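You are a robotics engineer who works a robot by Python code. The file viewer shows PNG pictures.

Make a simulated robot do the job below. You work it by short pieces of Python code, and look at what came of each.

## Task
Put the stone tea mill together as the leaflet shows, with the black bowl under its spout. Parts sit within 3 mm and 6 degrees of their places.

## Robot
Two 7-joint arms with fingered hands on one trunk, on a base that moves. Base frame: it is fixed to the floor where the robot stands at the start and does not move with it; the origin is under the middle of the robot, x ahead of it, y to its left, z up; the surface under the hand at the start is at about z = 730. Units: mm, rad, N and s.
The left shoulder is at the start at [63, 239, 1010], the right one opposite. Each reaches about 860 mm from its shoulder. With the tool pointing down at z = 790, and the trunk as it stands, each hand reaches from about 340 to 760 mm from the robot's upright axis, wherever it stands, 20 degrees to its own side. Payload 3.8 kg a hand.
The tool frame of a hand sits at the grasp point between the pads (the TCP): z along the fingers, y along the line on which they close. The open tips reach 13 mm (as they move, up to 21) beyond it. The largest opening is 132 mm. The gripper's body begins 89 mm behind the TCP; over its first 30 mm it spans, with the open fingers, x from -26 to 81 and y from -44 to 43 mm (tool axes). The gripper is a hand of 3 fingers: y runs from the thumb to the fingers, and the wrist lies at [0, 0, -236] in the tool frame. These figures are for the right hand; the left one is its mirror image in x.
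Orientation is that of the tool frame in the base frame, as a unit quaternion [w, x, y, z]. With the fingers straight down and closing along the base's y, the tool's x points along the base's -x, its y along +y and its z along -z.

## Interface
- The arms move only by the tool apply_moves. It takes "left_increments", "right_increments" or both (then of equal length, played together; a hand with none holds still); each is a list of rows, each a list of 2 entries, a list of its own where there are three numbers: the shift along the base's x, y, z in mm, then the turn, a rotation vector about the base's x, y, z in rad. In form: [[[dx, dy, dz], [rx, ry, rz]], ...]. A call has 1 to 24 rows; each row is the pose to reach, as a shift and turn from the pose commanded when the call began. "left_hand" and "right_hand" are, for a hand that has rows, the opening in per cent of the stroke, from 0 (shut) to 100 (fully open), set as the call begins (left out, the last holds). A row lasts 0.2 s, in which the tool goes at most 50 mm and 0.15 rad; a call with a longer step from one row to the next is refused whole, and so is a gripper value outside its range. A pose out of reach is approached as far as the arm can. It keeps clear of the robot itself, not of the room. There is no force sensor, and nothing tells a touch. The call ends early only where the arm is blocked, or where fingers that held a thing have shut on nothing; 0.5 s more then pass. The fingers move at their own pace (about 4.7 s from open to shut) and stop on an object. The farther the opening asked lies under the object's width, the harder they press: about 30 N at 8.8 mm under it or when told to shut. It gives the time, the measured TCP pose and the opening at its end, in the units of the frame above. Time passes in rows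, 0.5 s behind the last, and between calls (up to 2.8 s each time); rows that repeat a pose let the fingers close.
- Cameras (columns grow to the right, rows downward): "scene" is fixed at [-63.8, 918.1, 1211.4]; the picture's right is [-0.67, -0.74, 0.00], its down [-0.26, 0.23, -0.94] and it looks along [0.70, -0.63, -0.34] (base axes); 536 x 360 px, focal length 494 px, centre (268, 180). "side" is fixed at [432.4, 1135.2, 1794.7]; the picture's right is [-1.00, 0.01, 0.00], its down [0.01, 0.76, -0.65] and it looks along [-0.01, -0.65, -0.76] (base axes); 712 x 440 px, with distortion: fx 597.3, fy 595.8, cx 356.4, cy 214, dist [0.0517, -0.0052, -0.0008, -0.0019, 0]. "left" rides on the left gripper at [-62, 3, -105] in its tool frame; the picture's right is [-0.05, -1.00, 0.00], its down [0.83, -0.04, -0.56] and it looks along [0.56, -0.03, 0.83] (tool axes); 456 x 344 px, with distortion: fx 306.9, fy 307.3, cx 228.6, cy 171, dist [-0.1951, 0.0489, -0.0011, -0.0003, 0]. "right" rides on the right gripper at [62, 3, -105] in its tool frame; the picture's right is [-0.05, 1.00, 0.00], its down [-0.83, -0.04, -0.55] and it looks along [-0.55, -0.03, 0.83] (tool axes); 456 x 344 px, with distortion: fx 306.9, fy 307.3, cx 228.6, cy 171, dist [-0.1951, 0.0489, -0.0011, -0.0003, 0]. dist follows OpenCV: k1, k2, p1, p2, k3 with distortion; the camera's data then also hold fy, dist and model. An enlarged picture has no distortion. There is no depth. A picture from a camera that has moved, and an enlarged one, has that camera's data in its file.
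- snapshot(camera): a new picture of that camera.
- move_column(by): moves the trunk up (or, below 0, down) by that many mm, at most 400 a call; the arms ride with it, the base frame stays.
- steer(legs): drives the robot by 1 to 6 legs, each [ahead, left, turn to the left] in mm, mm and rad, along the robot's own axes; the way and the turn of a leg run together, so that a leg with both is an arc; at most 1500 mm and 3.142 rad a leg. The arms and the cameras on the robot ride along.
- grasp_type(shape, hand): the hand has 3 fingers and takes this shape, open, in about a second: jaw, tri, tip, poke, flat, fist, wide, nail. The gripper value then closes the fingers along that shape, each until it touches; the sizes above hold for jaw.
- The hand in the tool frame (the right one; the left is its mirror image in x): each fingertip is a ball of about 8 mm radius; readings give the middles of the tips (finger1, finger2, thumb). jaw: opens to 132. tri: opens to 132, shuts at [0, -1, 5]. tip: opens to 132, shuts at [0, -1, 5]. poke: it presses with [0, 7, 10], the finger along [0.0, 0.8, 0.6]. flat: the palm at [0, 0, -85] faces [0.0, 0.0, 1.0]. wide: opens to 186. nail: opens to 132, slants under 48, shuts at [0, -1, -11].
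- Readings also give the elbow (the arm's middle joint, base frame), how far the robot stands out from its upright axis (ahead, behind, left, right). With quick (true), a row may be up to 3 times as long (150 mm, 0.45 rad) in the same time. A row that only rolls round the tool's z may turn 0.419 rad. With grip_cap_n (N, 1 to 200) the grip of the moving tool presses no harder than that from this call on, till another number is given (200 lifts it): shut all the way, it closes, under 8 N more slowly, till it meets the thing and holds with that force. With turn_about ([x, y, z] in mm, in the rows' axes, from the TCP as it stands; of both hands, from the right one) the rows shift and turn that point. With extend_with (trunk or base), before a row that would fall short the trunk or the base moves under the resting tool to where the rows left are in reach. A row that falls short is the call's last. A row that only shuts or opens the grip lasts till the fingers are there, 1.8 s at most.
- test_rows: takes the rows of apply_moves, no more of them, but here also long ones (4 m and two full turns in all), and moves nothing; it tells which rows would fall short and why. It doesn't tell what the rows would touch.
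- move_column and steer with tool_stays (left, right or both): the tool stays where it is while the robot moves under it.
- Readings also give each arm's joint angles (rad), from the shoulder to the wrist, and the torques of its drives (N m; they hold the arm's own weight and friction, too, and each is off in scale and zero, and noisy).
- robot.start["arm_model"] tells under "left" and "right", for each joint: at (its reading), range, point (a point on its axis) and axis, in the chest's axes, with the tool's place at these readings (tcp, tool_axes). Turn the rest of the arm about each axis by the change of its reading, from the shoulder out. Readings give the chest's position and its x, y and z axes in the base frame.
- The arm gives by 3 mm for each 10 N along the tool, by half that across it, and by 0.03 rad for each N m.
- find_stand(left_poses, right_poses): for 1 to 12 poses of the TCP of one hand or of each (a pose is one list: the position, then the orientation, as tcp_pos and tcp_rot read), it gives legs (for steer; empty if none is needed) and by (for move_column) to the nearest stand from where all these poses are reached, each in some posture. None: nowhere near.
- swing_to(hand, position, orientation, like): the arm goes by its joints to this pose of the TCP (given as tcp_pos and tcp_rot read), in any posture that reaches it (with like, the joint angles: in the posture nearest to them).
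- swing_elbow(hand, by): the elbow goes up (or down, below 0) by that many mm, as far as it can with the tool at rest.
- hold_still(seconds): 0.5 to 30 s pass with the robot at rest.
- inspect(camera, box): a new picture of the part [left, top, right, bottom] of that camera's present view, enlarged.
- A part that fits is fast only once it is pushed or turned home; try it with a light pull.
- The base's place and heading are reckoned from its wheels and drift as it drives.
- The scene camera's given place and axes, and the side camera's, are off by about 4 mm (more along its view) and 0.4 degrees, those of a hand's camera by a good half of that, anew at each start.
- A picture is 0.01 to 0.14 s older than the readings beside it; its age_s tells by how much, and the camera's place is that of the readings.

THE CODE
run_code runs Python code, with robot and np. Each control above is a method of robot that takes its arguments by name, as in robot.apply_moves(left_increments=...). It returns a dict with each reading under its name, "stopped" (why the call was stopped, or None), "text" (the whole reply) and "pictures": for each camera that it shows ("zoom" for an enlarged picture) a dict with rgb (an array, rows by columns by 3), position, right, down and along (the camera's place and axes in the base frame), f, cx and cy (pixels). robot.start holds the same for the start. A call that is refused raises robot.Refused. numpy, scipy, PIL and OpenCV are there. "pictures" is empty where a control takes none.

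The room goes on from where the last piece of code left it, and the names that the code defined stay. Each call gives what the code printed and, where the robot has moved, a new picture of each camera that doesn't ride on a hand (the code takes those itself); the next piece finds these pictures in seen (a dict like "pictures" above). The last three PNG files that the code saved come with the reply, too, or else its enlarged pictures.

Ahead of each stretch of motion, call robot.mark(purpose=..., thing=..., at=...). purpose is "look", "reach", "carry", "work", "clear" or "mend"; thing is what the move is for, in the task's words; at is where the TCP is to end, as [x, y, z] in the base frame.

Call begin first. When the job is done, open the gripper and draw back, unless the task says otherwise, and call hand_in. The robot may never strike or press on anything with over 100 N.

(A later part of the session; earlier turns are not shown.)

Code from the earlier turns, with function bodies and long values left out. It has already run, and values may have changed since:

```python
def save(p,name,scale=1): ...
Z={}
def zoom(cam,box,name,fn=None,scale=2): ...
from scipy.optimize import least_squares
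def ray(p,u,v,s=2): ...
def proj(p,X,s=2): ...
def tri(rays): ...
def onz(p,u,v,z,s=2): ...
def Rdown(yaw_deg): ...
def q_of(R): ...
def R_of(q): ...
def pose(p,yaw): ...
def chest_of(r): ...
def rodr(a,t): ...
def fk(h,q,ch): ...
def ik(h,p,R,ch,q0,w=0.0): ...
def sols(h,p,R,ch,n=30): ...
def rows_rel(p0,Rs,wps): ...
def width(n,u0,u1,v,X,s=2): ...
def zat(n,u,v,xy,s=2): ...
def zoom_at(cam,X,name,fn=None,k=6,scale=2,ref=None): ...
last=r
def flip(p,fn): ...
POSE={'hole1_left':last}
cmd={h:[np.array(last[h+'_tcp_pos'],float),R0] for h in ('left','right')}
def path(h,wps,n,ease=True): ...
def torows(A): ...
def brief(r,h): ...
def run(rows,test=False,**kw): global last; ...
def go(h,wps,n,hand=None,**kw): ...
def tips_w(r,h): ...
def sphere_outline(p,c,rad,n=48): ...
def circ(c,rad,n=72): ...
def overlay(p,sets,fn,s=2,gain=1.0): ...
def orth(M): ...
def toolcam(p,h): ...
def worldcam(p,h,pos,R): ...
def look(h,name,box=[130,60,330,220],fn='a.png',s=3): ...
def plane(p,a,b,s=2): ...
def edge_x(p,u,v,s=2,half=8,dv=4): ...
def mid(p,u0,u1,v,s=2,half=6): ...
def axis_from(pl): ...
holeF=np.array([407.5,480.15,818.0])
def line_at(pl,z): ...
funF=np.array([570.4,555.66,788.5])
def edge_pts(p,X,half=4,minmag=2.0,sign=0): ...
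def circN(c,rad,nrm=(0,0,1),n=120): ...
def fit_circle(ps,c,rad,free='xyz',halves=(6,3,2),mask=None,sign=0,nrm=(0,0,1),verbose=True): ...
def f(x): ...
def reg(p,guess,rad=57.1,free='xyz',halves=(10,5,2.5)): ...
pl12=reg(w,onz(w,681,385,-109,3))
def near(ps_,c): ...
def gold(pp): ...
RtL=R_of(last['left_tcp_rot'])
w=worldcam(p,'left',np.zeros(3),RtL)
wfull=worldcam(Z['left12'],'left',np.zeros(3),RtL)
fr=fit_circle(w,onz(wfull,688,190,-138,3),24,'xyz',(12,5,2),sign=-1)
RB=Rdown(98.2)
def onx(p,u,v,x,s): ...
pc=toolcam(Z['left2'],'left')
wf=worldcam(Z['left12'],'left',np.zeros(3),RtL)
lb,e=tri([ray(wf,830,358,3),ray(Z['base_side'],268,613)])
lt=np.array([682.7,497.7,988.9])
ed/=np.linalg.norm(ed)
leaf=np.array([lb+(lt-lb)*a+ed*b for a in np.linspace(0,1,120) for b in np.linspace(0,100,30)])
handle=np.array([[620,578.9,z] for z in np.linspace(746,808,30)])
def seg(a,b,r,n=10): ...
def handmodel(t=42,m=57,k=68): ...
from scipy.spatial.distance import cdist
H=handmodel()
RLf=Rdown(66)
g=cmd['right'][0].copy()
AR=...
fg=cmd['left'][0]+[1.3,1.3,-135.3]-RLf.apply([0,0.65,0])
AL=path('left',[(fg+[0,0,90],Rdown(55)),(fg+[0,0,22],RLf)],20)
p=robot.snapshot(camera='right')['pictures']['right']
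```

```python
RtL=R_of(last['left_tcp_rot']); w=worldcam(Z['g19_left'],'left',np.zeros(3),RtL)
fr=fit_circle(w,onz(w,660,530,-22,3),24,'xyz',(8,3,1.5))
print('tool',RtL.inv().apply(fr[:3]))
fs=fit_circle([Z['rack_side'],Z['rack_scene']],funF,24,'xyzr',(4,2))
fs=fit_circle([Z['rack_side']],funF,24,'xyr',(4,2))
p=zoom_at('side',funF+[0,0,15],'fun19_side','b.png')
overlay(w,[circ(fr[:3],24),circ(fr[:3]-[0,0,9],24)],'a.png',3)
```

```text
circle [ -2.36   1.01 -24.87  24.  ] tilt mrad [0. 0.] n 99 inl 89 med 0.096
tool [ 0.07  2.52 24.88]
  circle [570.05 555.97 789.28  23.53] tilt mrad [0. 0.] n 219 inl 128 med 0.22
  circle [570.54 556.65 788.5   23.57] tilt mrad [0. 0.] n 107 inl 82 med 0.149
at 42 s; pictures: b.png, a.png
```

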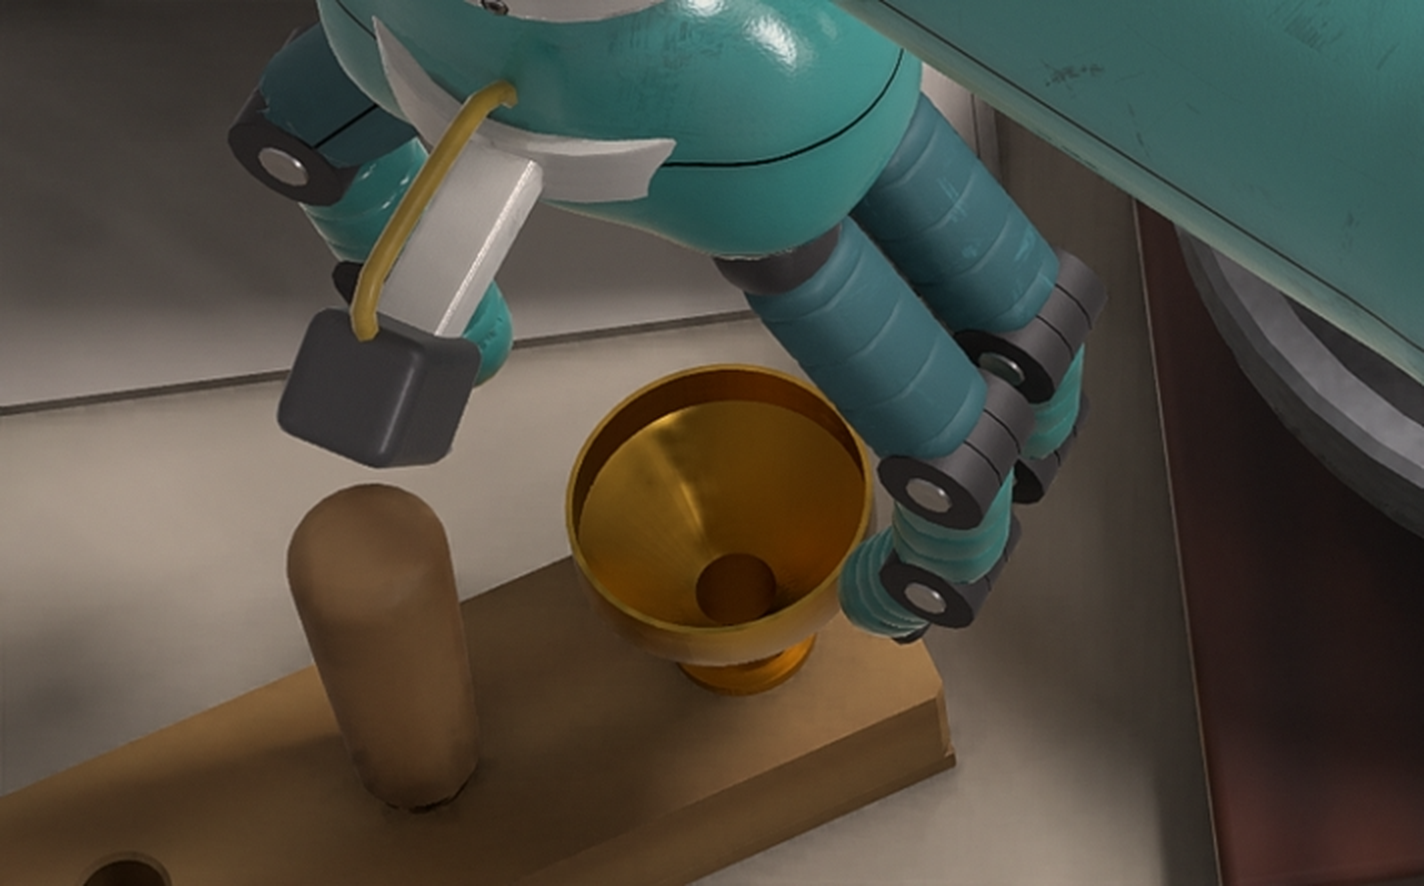

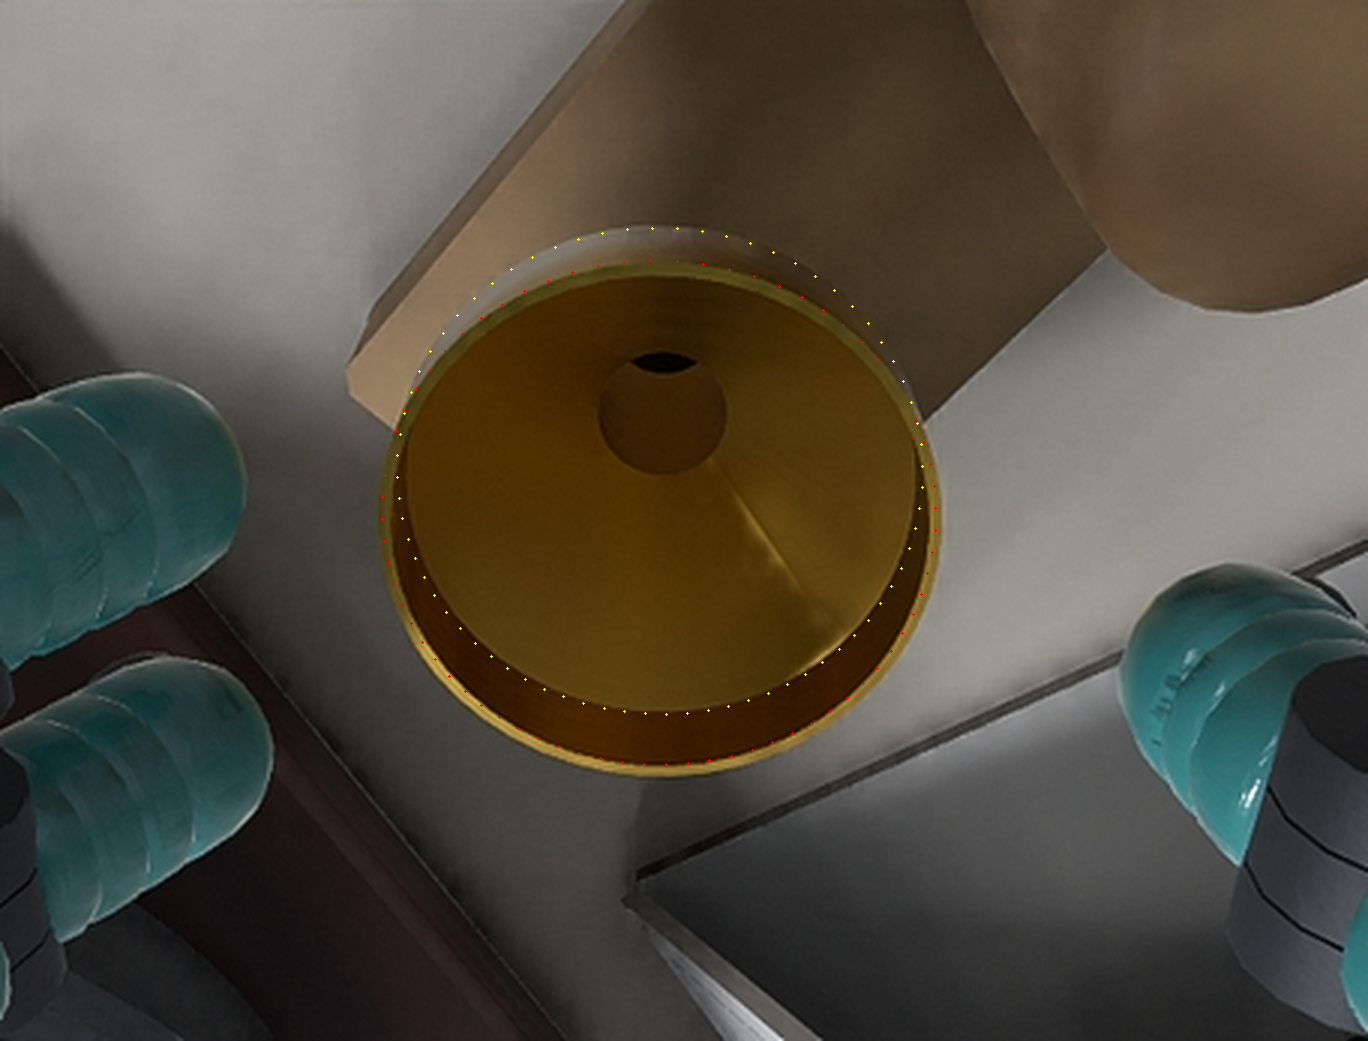

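```python
def fit_pts(p,pts,s,c,rad):
    R_=[ray(p,u,v,s) for u,v in pts]
    def f(x): return [np.linalg.norm((o+d*(x[2]-o[2])/d[2]-x)[:2])-rad for o,d in R_]
    return least_squares(f,c).x
c=fit_pts(w,[(379,520),(942,520),(660,777),(660,262)],3,fr[:3],24); print(c)
fr=fit_circle(w,c,24,'xyz',(1.5,1.2)); print('tool',RtL.inv().apply(fr[:3]))
g=cmd['left'][0]+fr[:3]-RLf.apply([0,0.8,0])+[0,0,-0.3]
robot.mark(purpose='reach',thing='funnel',at=g.tolist())
go('left',[(g,None)],4,hand=43)
p=look('left','g20_left',[110,40,350,220])
w=worldcam(p,'left',np.zeros(3),R_of(last['left_tcp_rot'])); fr=fit_circle(w,RLf.apply([0,0.8,0]),24,'xyz',(4,2,1.5)); print('tool',RtL.inv().apply(fr[:3]))
overlay(w,[circ(fr[:3],24)],'a.png',3)
zoom_at('scene',funF,'fun20_scene','b.png');
```

```text
[ -2.     1.67 -21.89]
  circle [ -2.04   1.68 -22.03  24.  ] tilt mrad [0. 0.] n 118 inl 118 med 0.025
tool [-0.67  2.51 22.04]
left t 43.2 stopped None pos [565.6, 562.2, 799.0] cmd [564.59 562.39 799.37] roterr(mrad) [ 3.35  2.18 -1.43] w 56.3
   tips [[-12.1, 36.8, 4.7], [12.5, 36.2, 5.3], [0.3, -36.9, 4.0]] q [-0.834, 2.257, 1.367, 1.766, -1.314, 1.363, 0.288] tq [11.37, -1.65, 7.63, -0.75, -0.15, -0.03, 0.03] elbow [325.3, 732.1, 1092.1] chest [127.4, 243.1, 1001.5]
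["left joints allow a turn about the tool's z of: [3.316, -2.618]"]
  circle [-0.59 -1.11 -1.77 24.  ] tilt mrad [0. 0.] n 81 inl 71 med 0.105
tool [1.26 0.08 1.77]
at 43 s; pictures: scene, side, a.png, b.png
```

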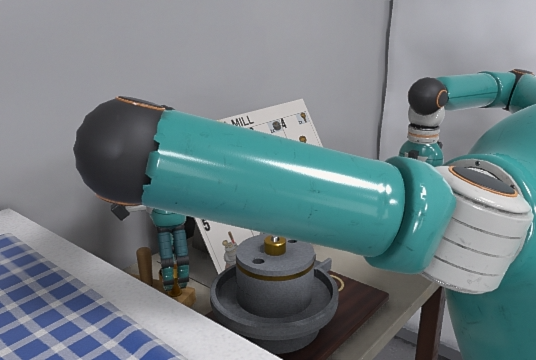

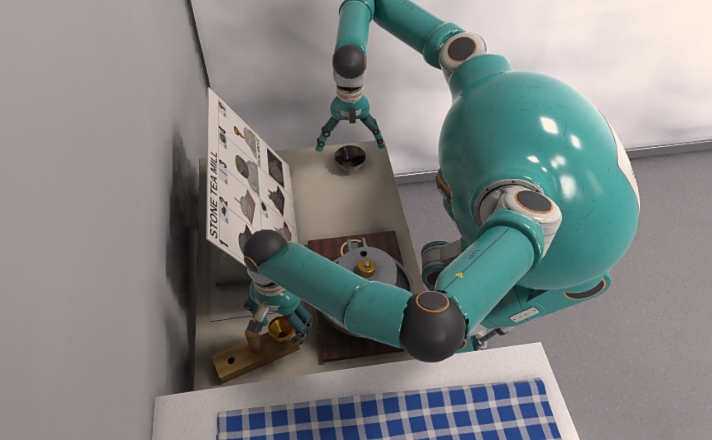

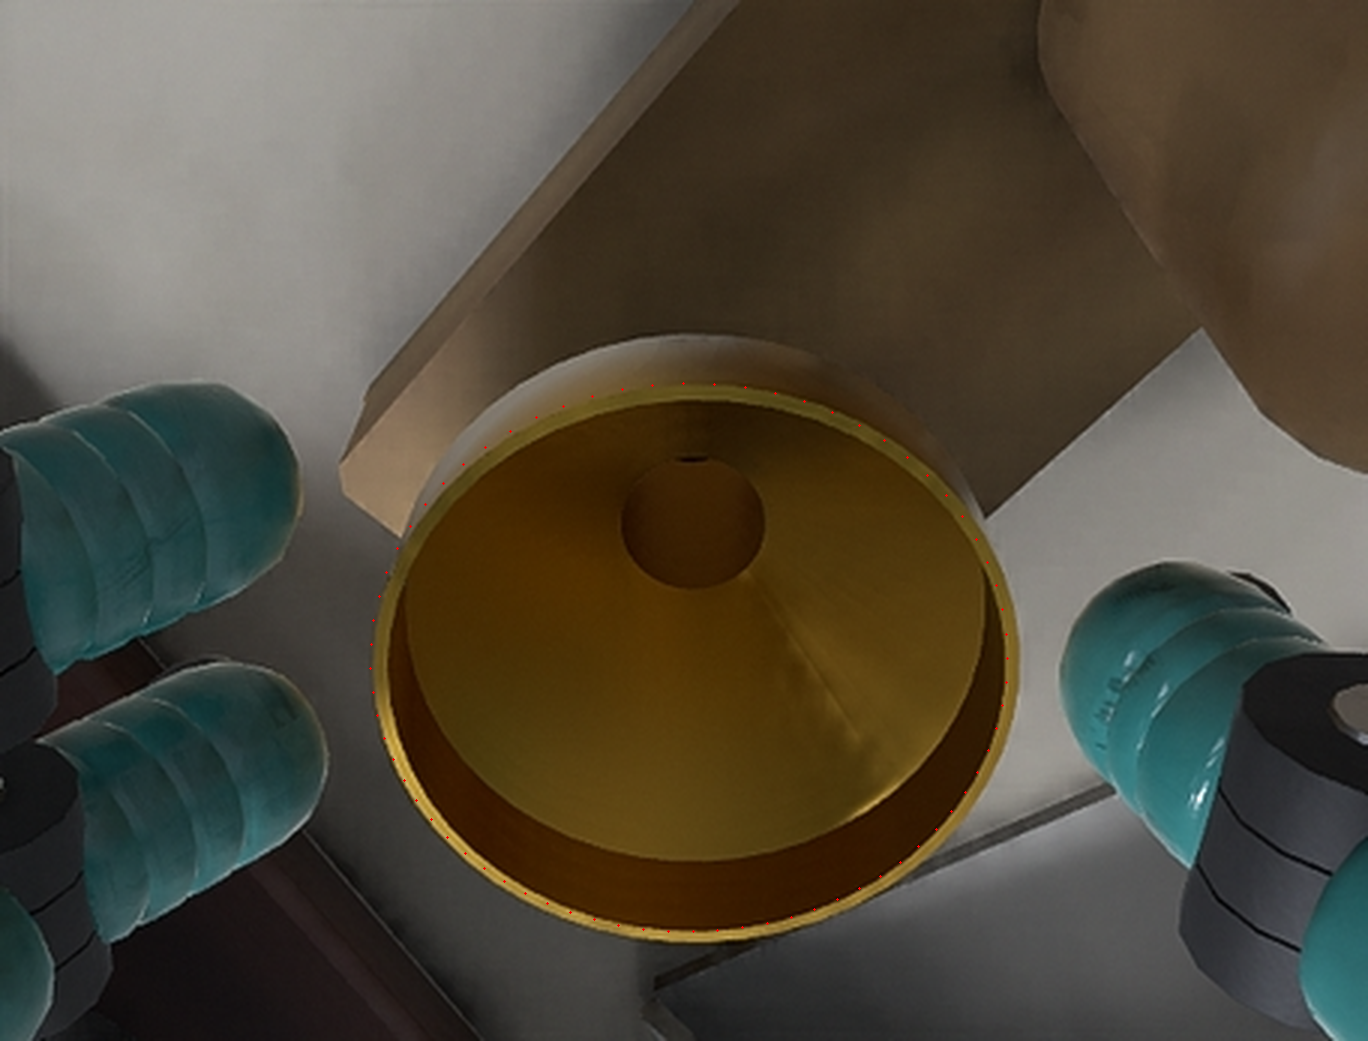

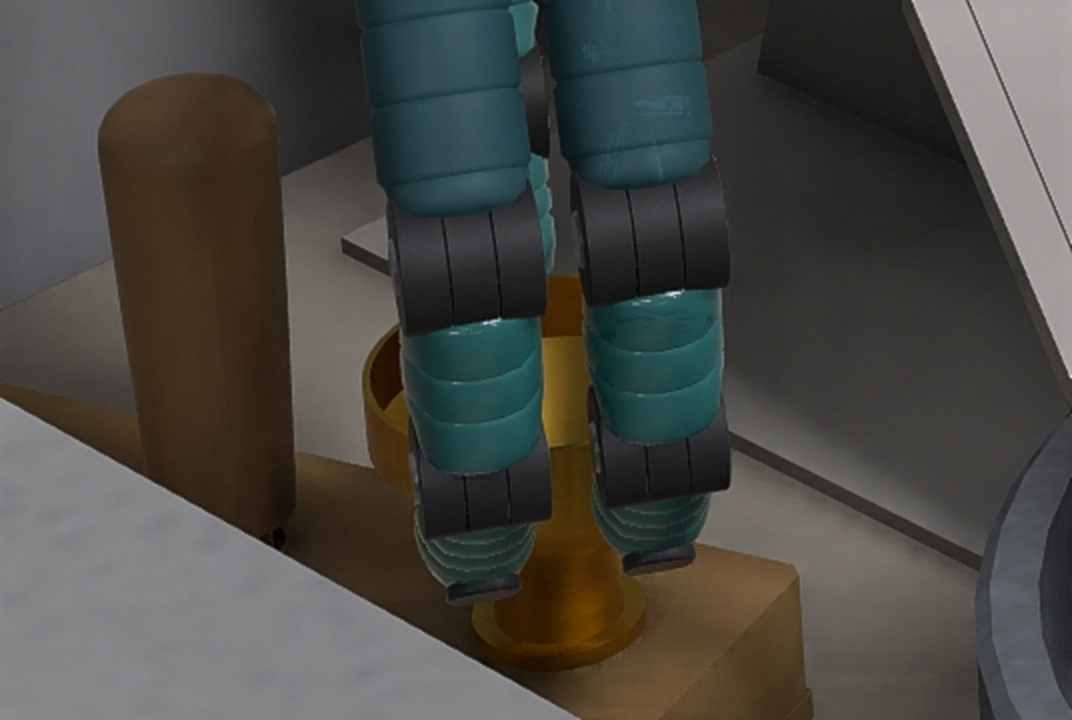

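```python
c=fit_pts(w,[(373,665),(1020,665),(697,943),(697,385)],3,fr[:3],24); print(RtL.inv().apply(c))
sh=RLf.apply([0,-0.9,0])
run({'left':np.array([np.r_[sh,0,0,0]]*4)},left_hand=0,grip_cap_n=10)
look('left','g21_left',[110,40,350,220],'c.png')
if last['left_gripper_width']>38:
    robot.mark(purpose='carry',thing='funnel',at=[396,520,917])
    fun_grasp=cmd['left'][0].copy()
    go('left',[(fun_grasp+[0,0,42],None)],5)
look('left','g22_left',[110,40,350,220])
zoom_at('scene',funF+[0,0,10],'fun22_scene','b.png');
```

```text
[ 0.54 -0.37 -0.37]
left t 45.0 stopped None pos [567.5, 560.7, 799.9] cmd [565.41 562.02 799.37] roterr(mrad) [ 3.35  2.18 -4.2 ] w 40.9
   tips [[-11.5, 27.6, 5.0], [12.0, 29.3, 4.6], [0.0, -28.6, 3.8]] q [-0.834, 2.26, 1.365, 1.763, -1.314, 1.361, 0.286] tq [11.89, -1.54, 7.71, -1.1, -0.12, 0.01, 0.02] elbow [328.4, 731.4, 1091.6] chest [127.5, 243.1, 1001.5]
["left joints allow a turn about the tool's z of: [3.316, -2.618]"]
left t 46.4 stopped None pos [566.8, 563.4, 840.6] cmd [565.41 562.02 841.37] roterr(mrad) [ 3.35  2.18 -1.43] w 40.9
   tips [[-11.5, 27.6, 5.0], [12.0, 29.3, 4.6], [0.0, -28.6, 3.8]] q [-0.747, 2.244, 1.384, 1.745, -1.265, 1.461, 0.274] tq [12.31, -0.26, 7.86, -1.61, 0.0, 0.09, -0.03] elbow [322.7, 728.7, 1102.3] chest [127.4, 243.1, 1001.5]
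["left joints allow a turn about the tool's z of: [3.316, -2.618]"]
at 46 s; pictures: scene, side, c.png, a.png, b.png
```

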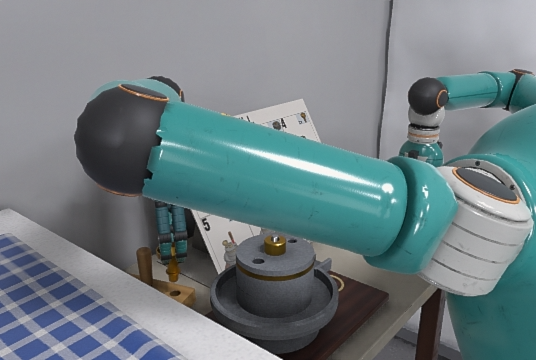

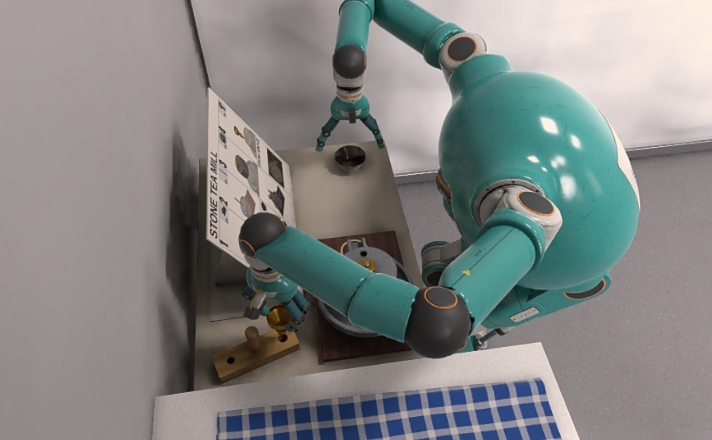

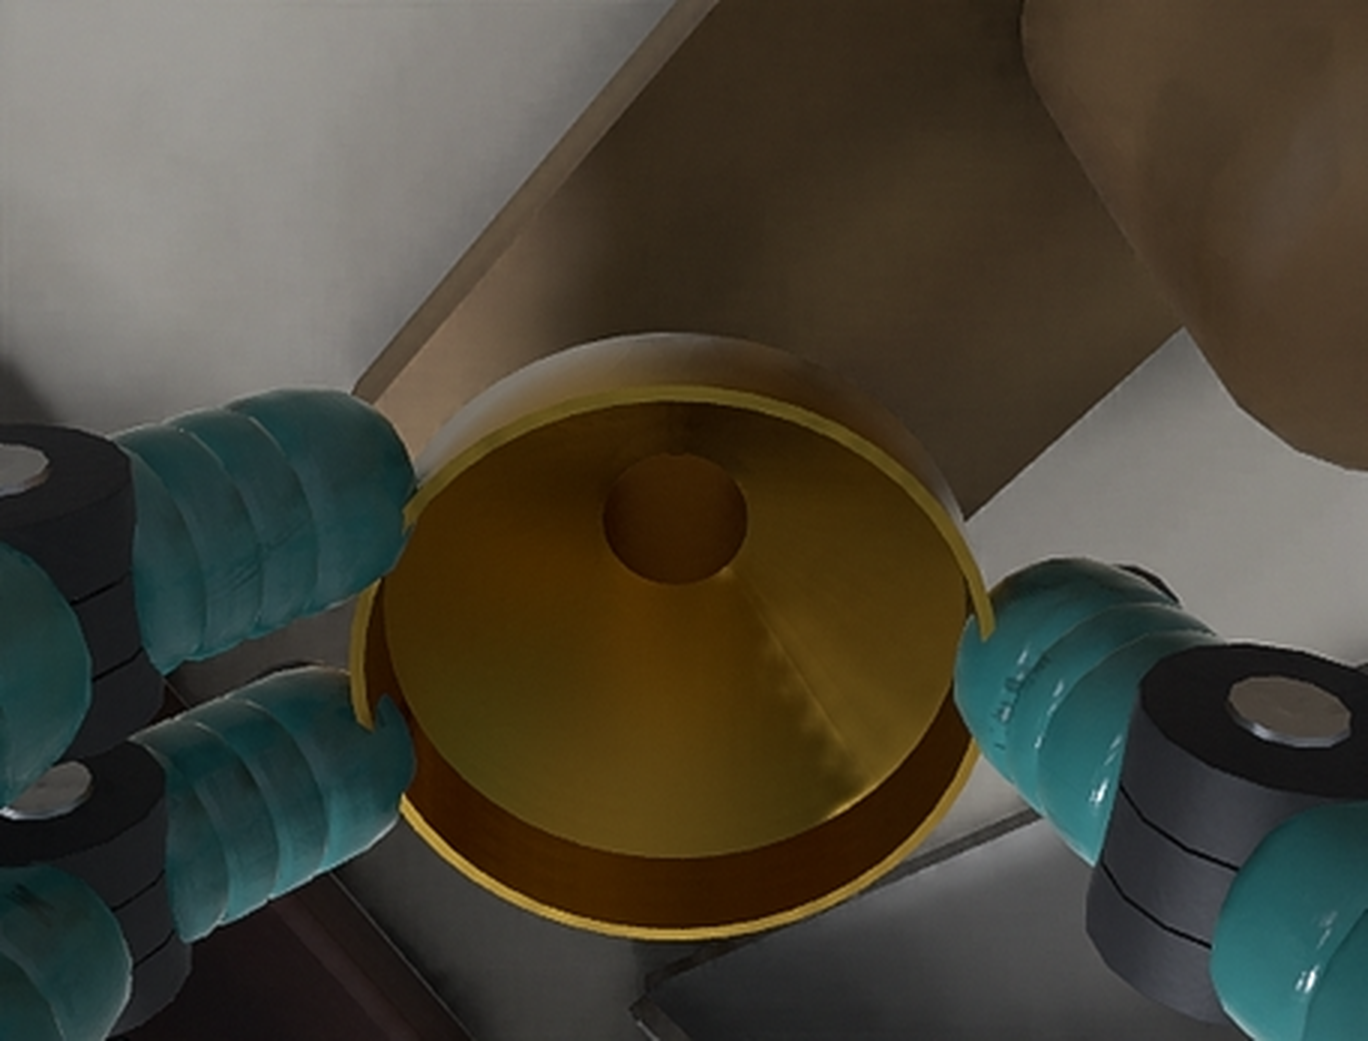

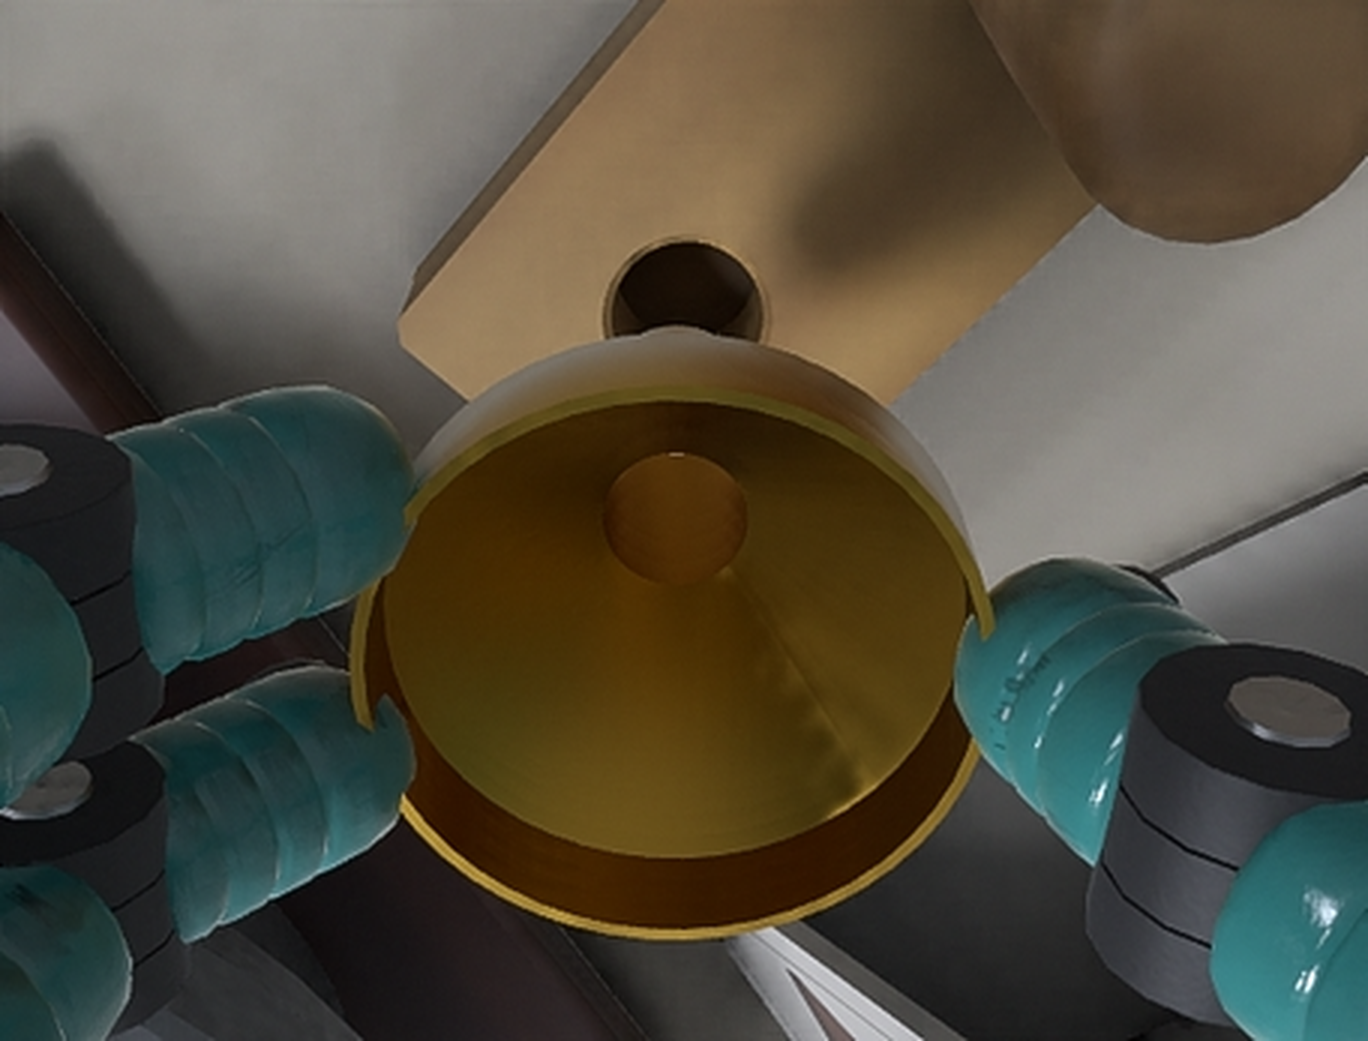

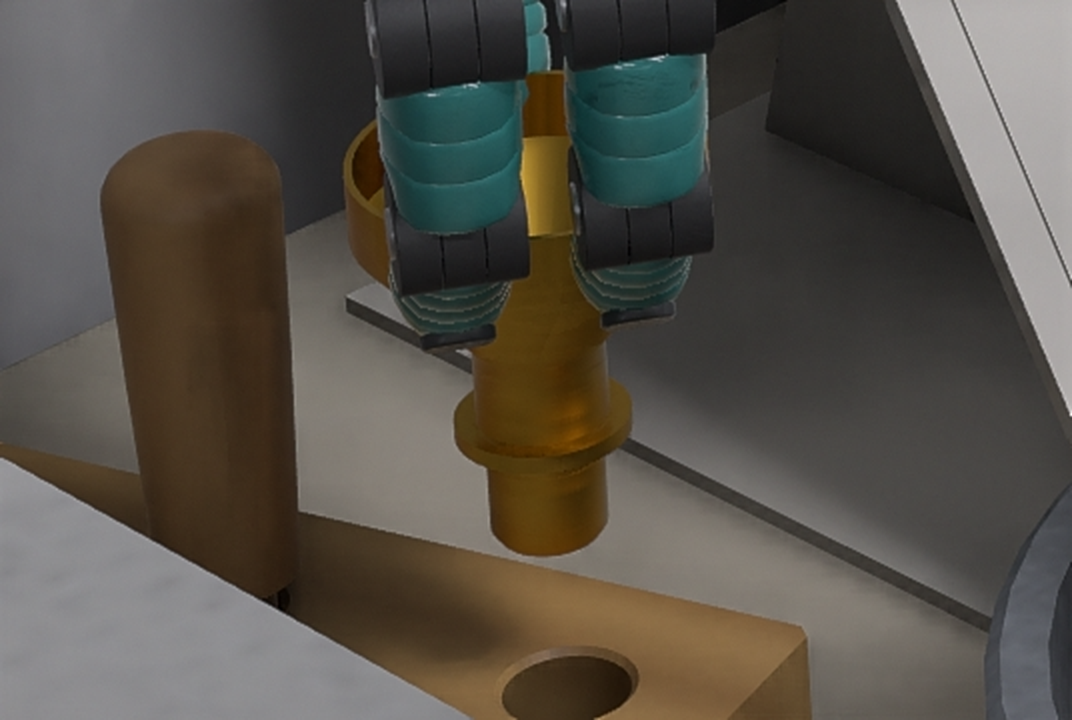

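```python
g=cmd['left'][0].copy()
tgt=np.array([397.6,521.9,941.5])-RLf.apply([0.5,1.4,0])
A=path('left',[(g+[-22,-2,65],None),([480,548,953],None),(tgt+[22,8,8],None),(tgt,None)],14)
if run({'left':A},test=True):
    robot.mark(purpose='carry',thing='funnel',at=(tgt-[0,0,28.5]).tolist())
    run({'left':A})
bigF=holeF+[-5.3,36.4,46]
look('left','g23_left',[110,40,350,220])
zoom_at('side',bigF+[0,0,15],'fun23_side','b.png'); zoom_at('scene',bigF+[0,-15,5],'fun23_scene','c.png');
```

```text
every row is in reach
left t 49.7 stopped None pos [402.2, 522.0, 941.8] cmd [399.08 521.79 941.5 ] roterr(mrad) [ 3.86 -2.27 -1.43] w 40.9
   tips [[-11.5, 27.6, 5.0], [12.0, 29.3, 4.6], [0.0, -28.6, 3.8]] q [-0.417, 1.997, 1.559, 2.253, -0.993, 1.744, 0.674] tq [6.64, 3.18, 5.86, -2.81, 0.01, 0.01, 0.06] elbow [245.1, 767.7, 1107.4] chest [127.5, 242.3, 1001.8]
["left joints allow a turn about the tool's z of: [3.665, -2.269]"]
at 50 s; pictures: scene, side, a.png, b.png, c.png
```

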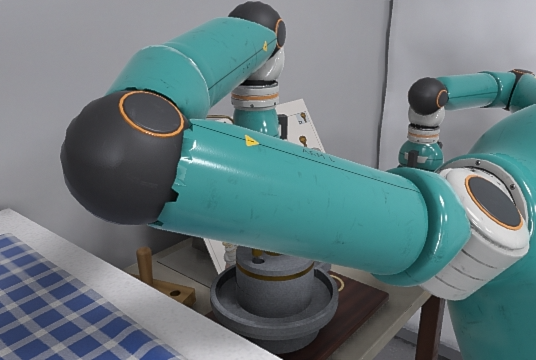

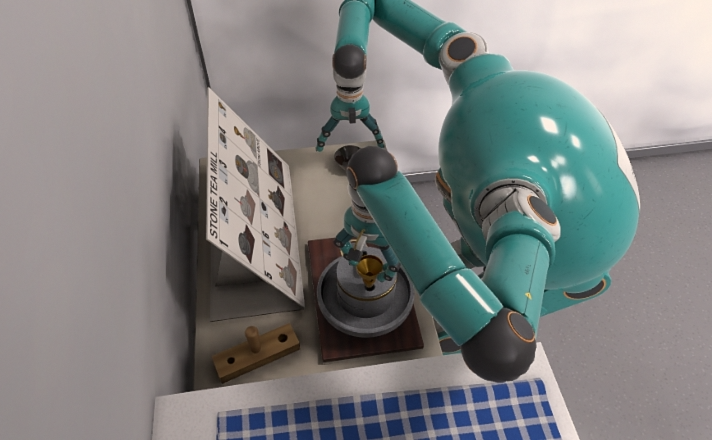

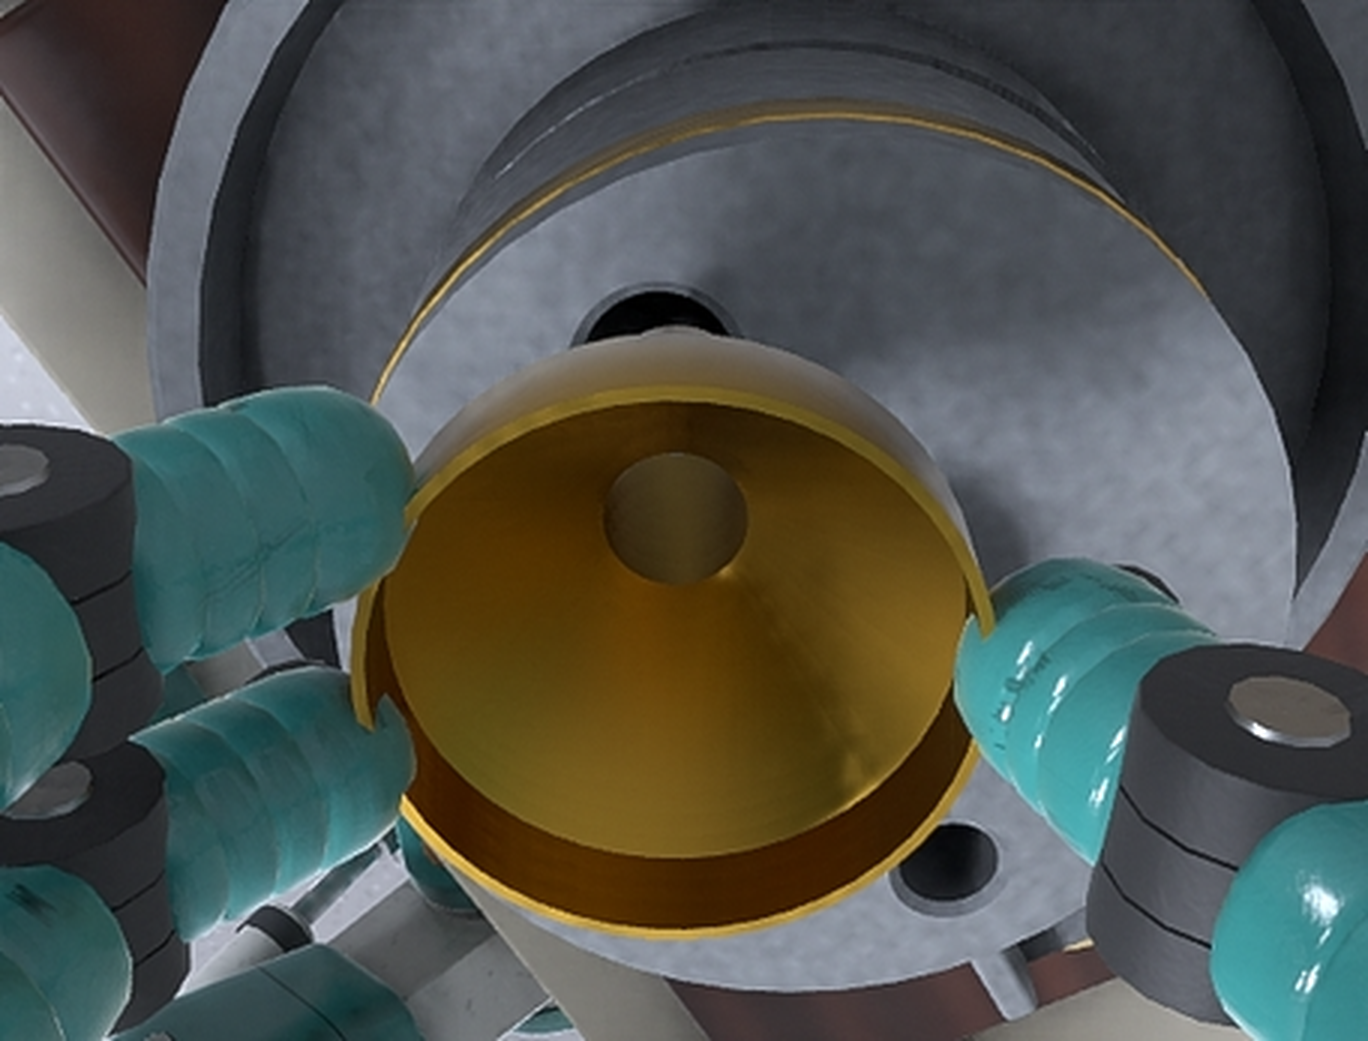

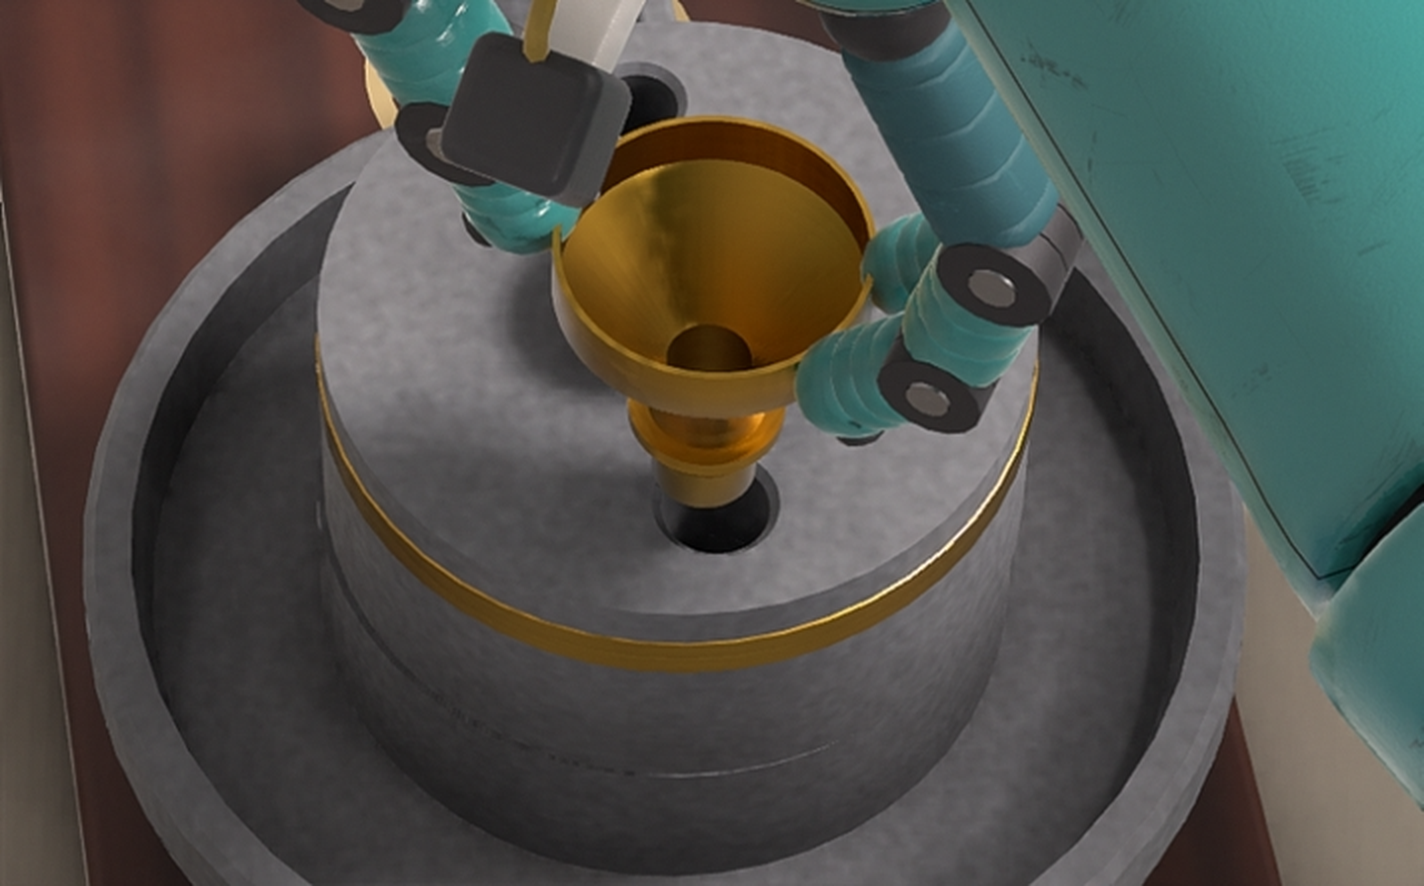

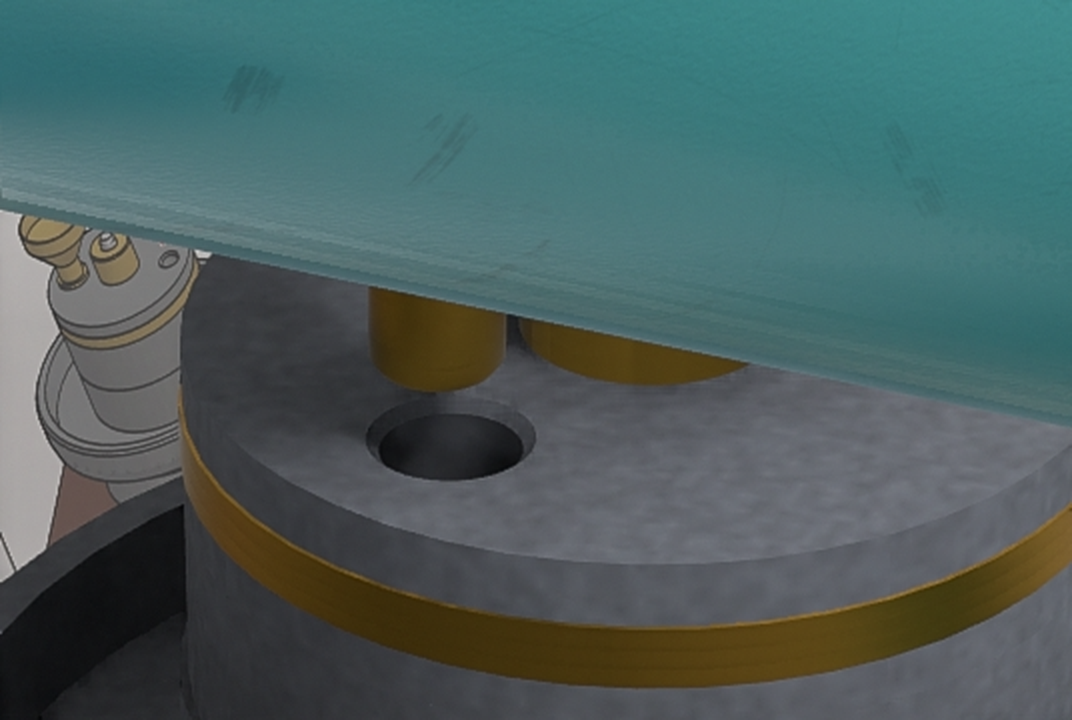

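```python
ps=Z['fun23_scene']; pd=Z['fun23_side']
hF,e=tri([ray(ps,451,438),ray(pd,716.5,503)]); print('hole',hF,e)
def vplane(p,uv,s=2):
    o,d=ray(p,*uv,s); n=np.cross(d,[0,0,1]); return o,n/np.linalg.norm(n)
m1=mid(ps,369,506,325); m2=mid(pd,628,785,410)
st_=line_at([vplane(ps,m1),vplane(pd,(704.5,462))],875); print('stem-hole',st_-line_at([vplane(ps,(451,438)),vplane(pd,(716.5,503))],875))
print('collar',line_at([vplane(ps,m1),vplane(pd,m2)],875)-st_, 'rim',line_at([vplane(ps,m1),vplane(pd,(713.5,246))],875)-st_)
rim=zat('fun23_side',713.5,245.5,st_[:2]); print('rim height over stone',rim-zat('fun23_side',716.5,503,hF[:2]))
RtL=R_of(last['left_tcp_rot']); w=worldcam(Z['g23_left'],'left',np.zeros(3),RtL)
c=fit_pts(w,[(1295,500),(1245,350),(820,992),(600,965),(480,270),(650,165)],3,[3,-36,-71],57.1); print(c)
top=fit_circle(w,c,57.1,'xyz',(2,1.5))
print('small',onz(w,946,865,top[2],3),'big',onz(w,657,370,top[2],3))
c=fit_pts(w,[(350,665),(994,625),(675,940),(675,385)],3,[0,0,0],24); print('rim',c,'throat',onz(w,675,518,-27,3))
```

```text
hole [401.03 516.68 864.54] [0.84 0.84]
   edges 368.25 506.5 325
   edges 628.25 785.25 410
stem-hole [2.06 0.19 0.  ]
collar [-0.11  0.1   0.  ] rim [-0.41  0.36  0.  ]
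rim height over stone [ 1.58 -0.79 67.38]
[  2.05 -35.78 -65.91]
  circle [  2.34 -36.27 -67.24  57.1 ] tilt mrad [0. 0.] n 92 inl 83 med 0.065
small [  7.81 -75.95 -67.24] big [ -2.97   0.79 -67.24]
rim [-1.49 -0.13 -0.1 ] throat [ -0.75   1.32 -27.  ]
at 50 s; pictures: none, as the robot has not moved
```

```python
d=np.array([-2.05,-0.1,0])
A=np.array([np.r_[d*f+[0,0,-dz],0,0,0] for f,dz in [(0.8,2),(1,5),(1,8),(1,12),(1,17),(1,22),(1,25),(1,26.5)]])
robot.mark(purpose='carry',thing='funnel',at=(cmd['left'][0]+A[-1,:3]).tolist())
run({'left':A})
look('left','g24_left',[110,40,350,220])
zoom_at('side',bigF+[0,0,15],'fun24_side','b.png'); zoom_at('scene',bigF+[0,-15,5],'fun24_scene','c.png');
```

```text
left t 51.4 stopped None pos [398.2, 523.2, 914.9] cmd [397.03 521.69 915.  ] roterr(mrad) [ 2.77 -0.59 -1.43] w 41.2
   tips [[-11.5, 27.6, 5.0], [12.0, 29.3, 4.6], [0.0, -28.6, 3.8]] q [-0.443, 1.974, 1.508, 2.311, -1.045, 1.677, 0.677] tq [4.88, 2.37, 4.78, -1.49, -0.03, -0.14, 0.03] elbow [242.4, 771.5, 1104.7] chest [127.5, 242.3, 1001.8]
["left joints allow a turn about the tool's z of: [3.665, -2.269]"]
at 51 s; pictures: scene, side, a.png, b.png, c.png
```

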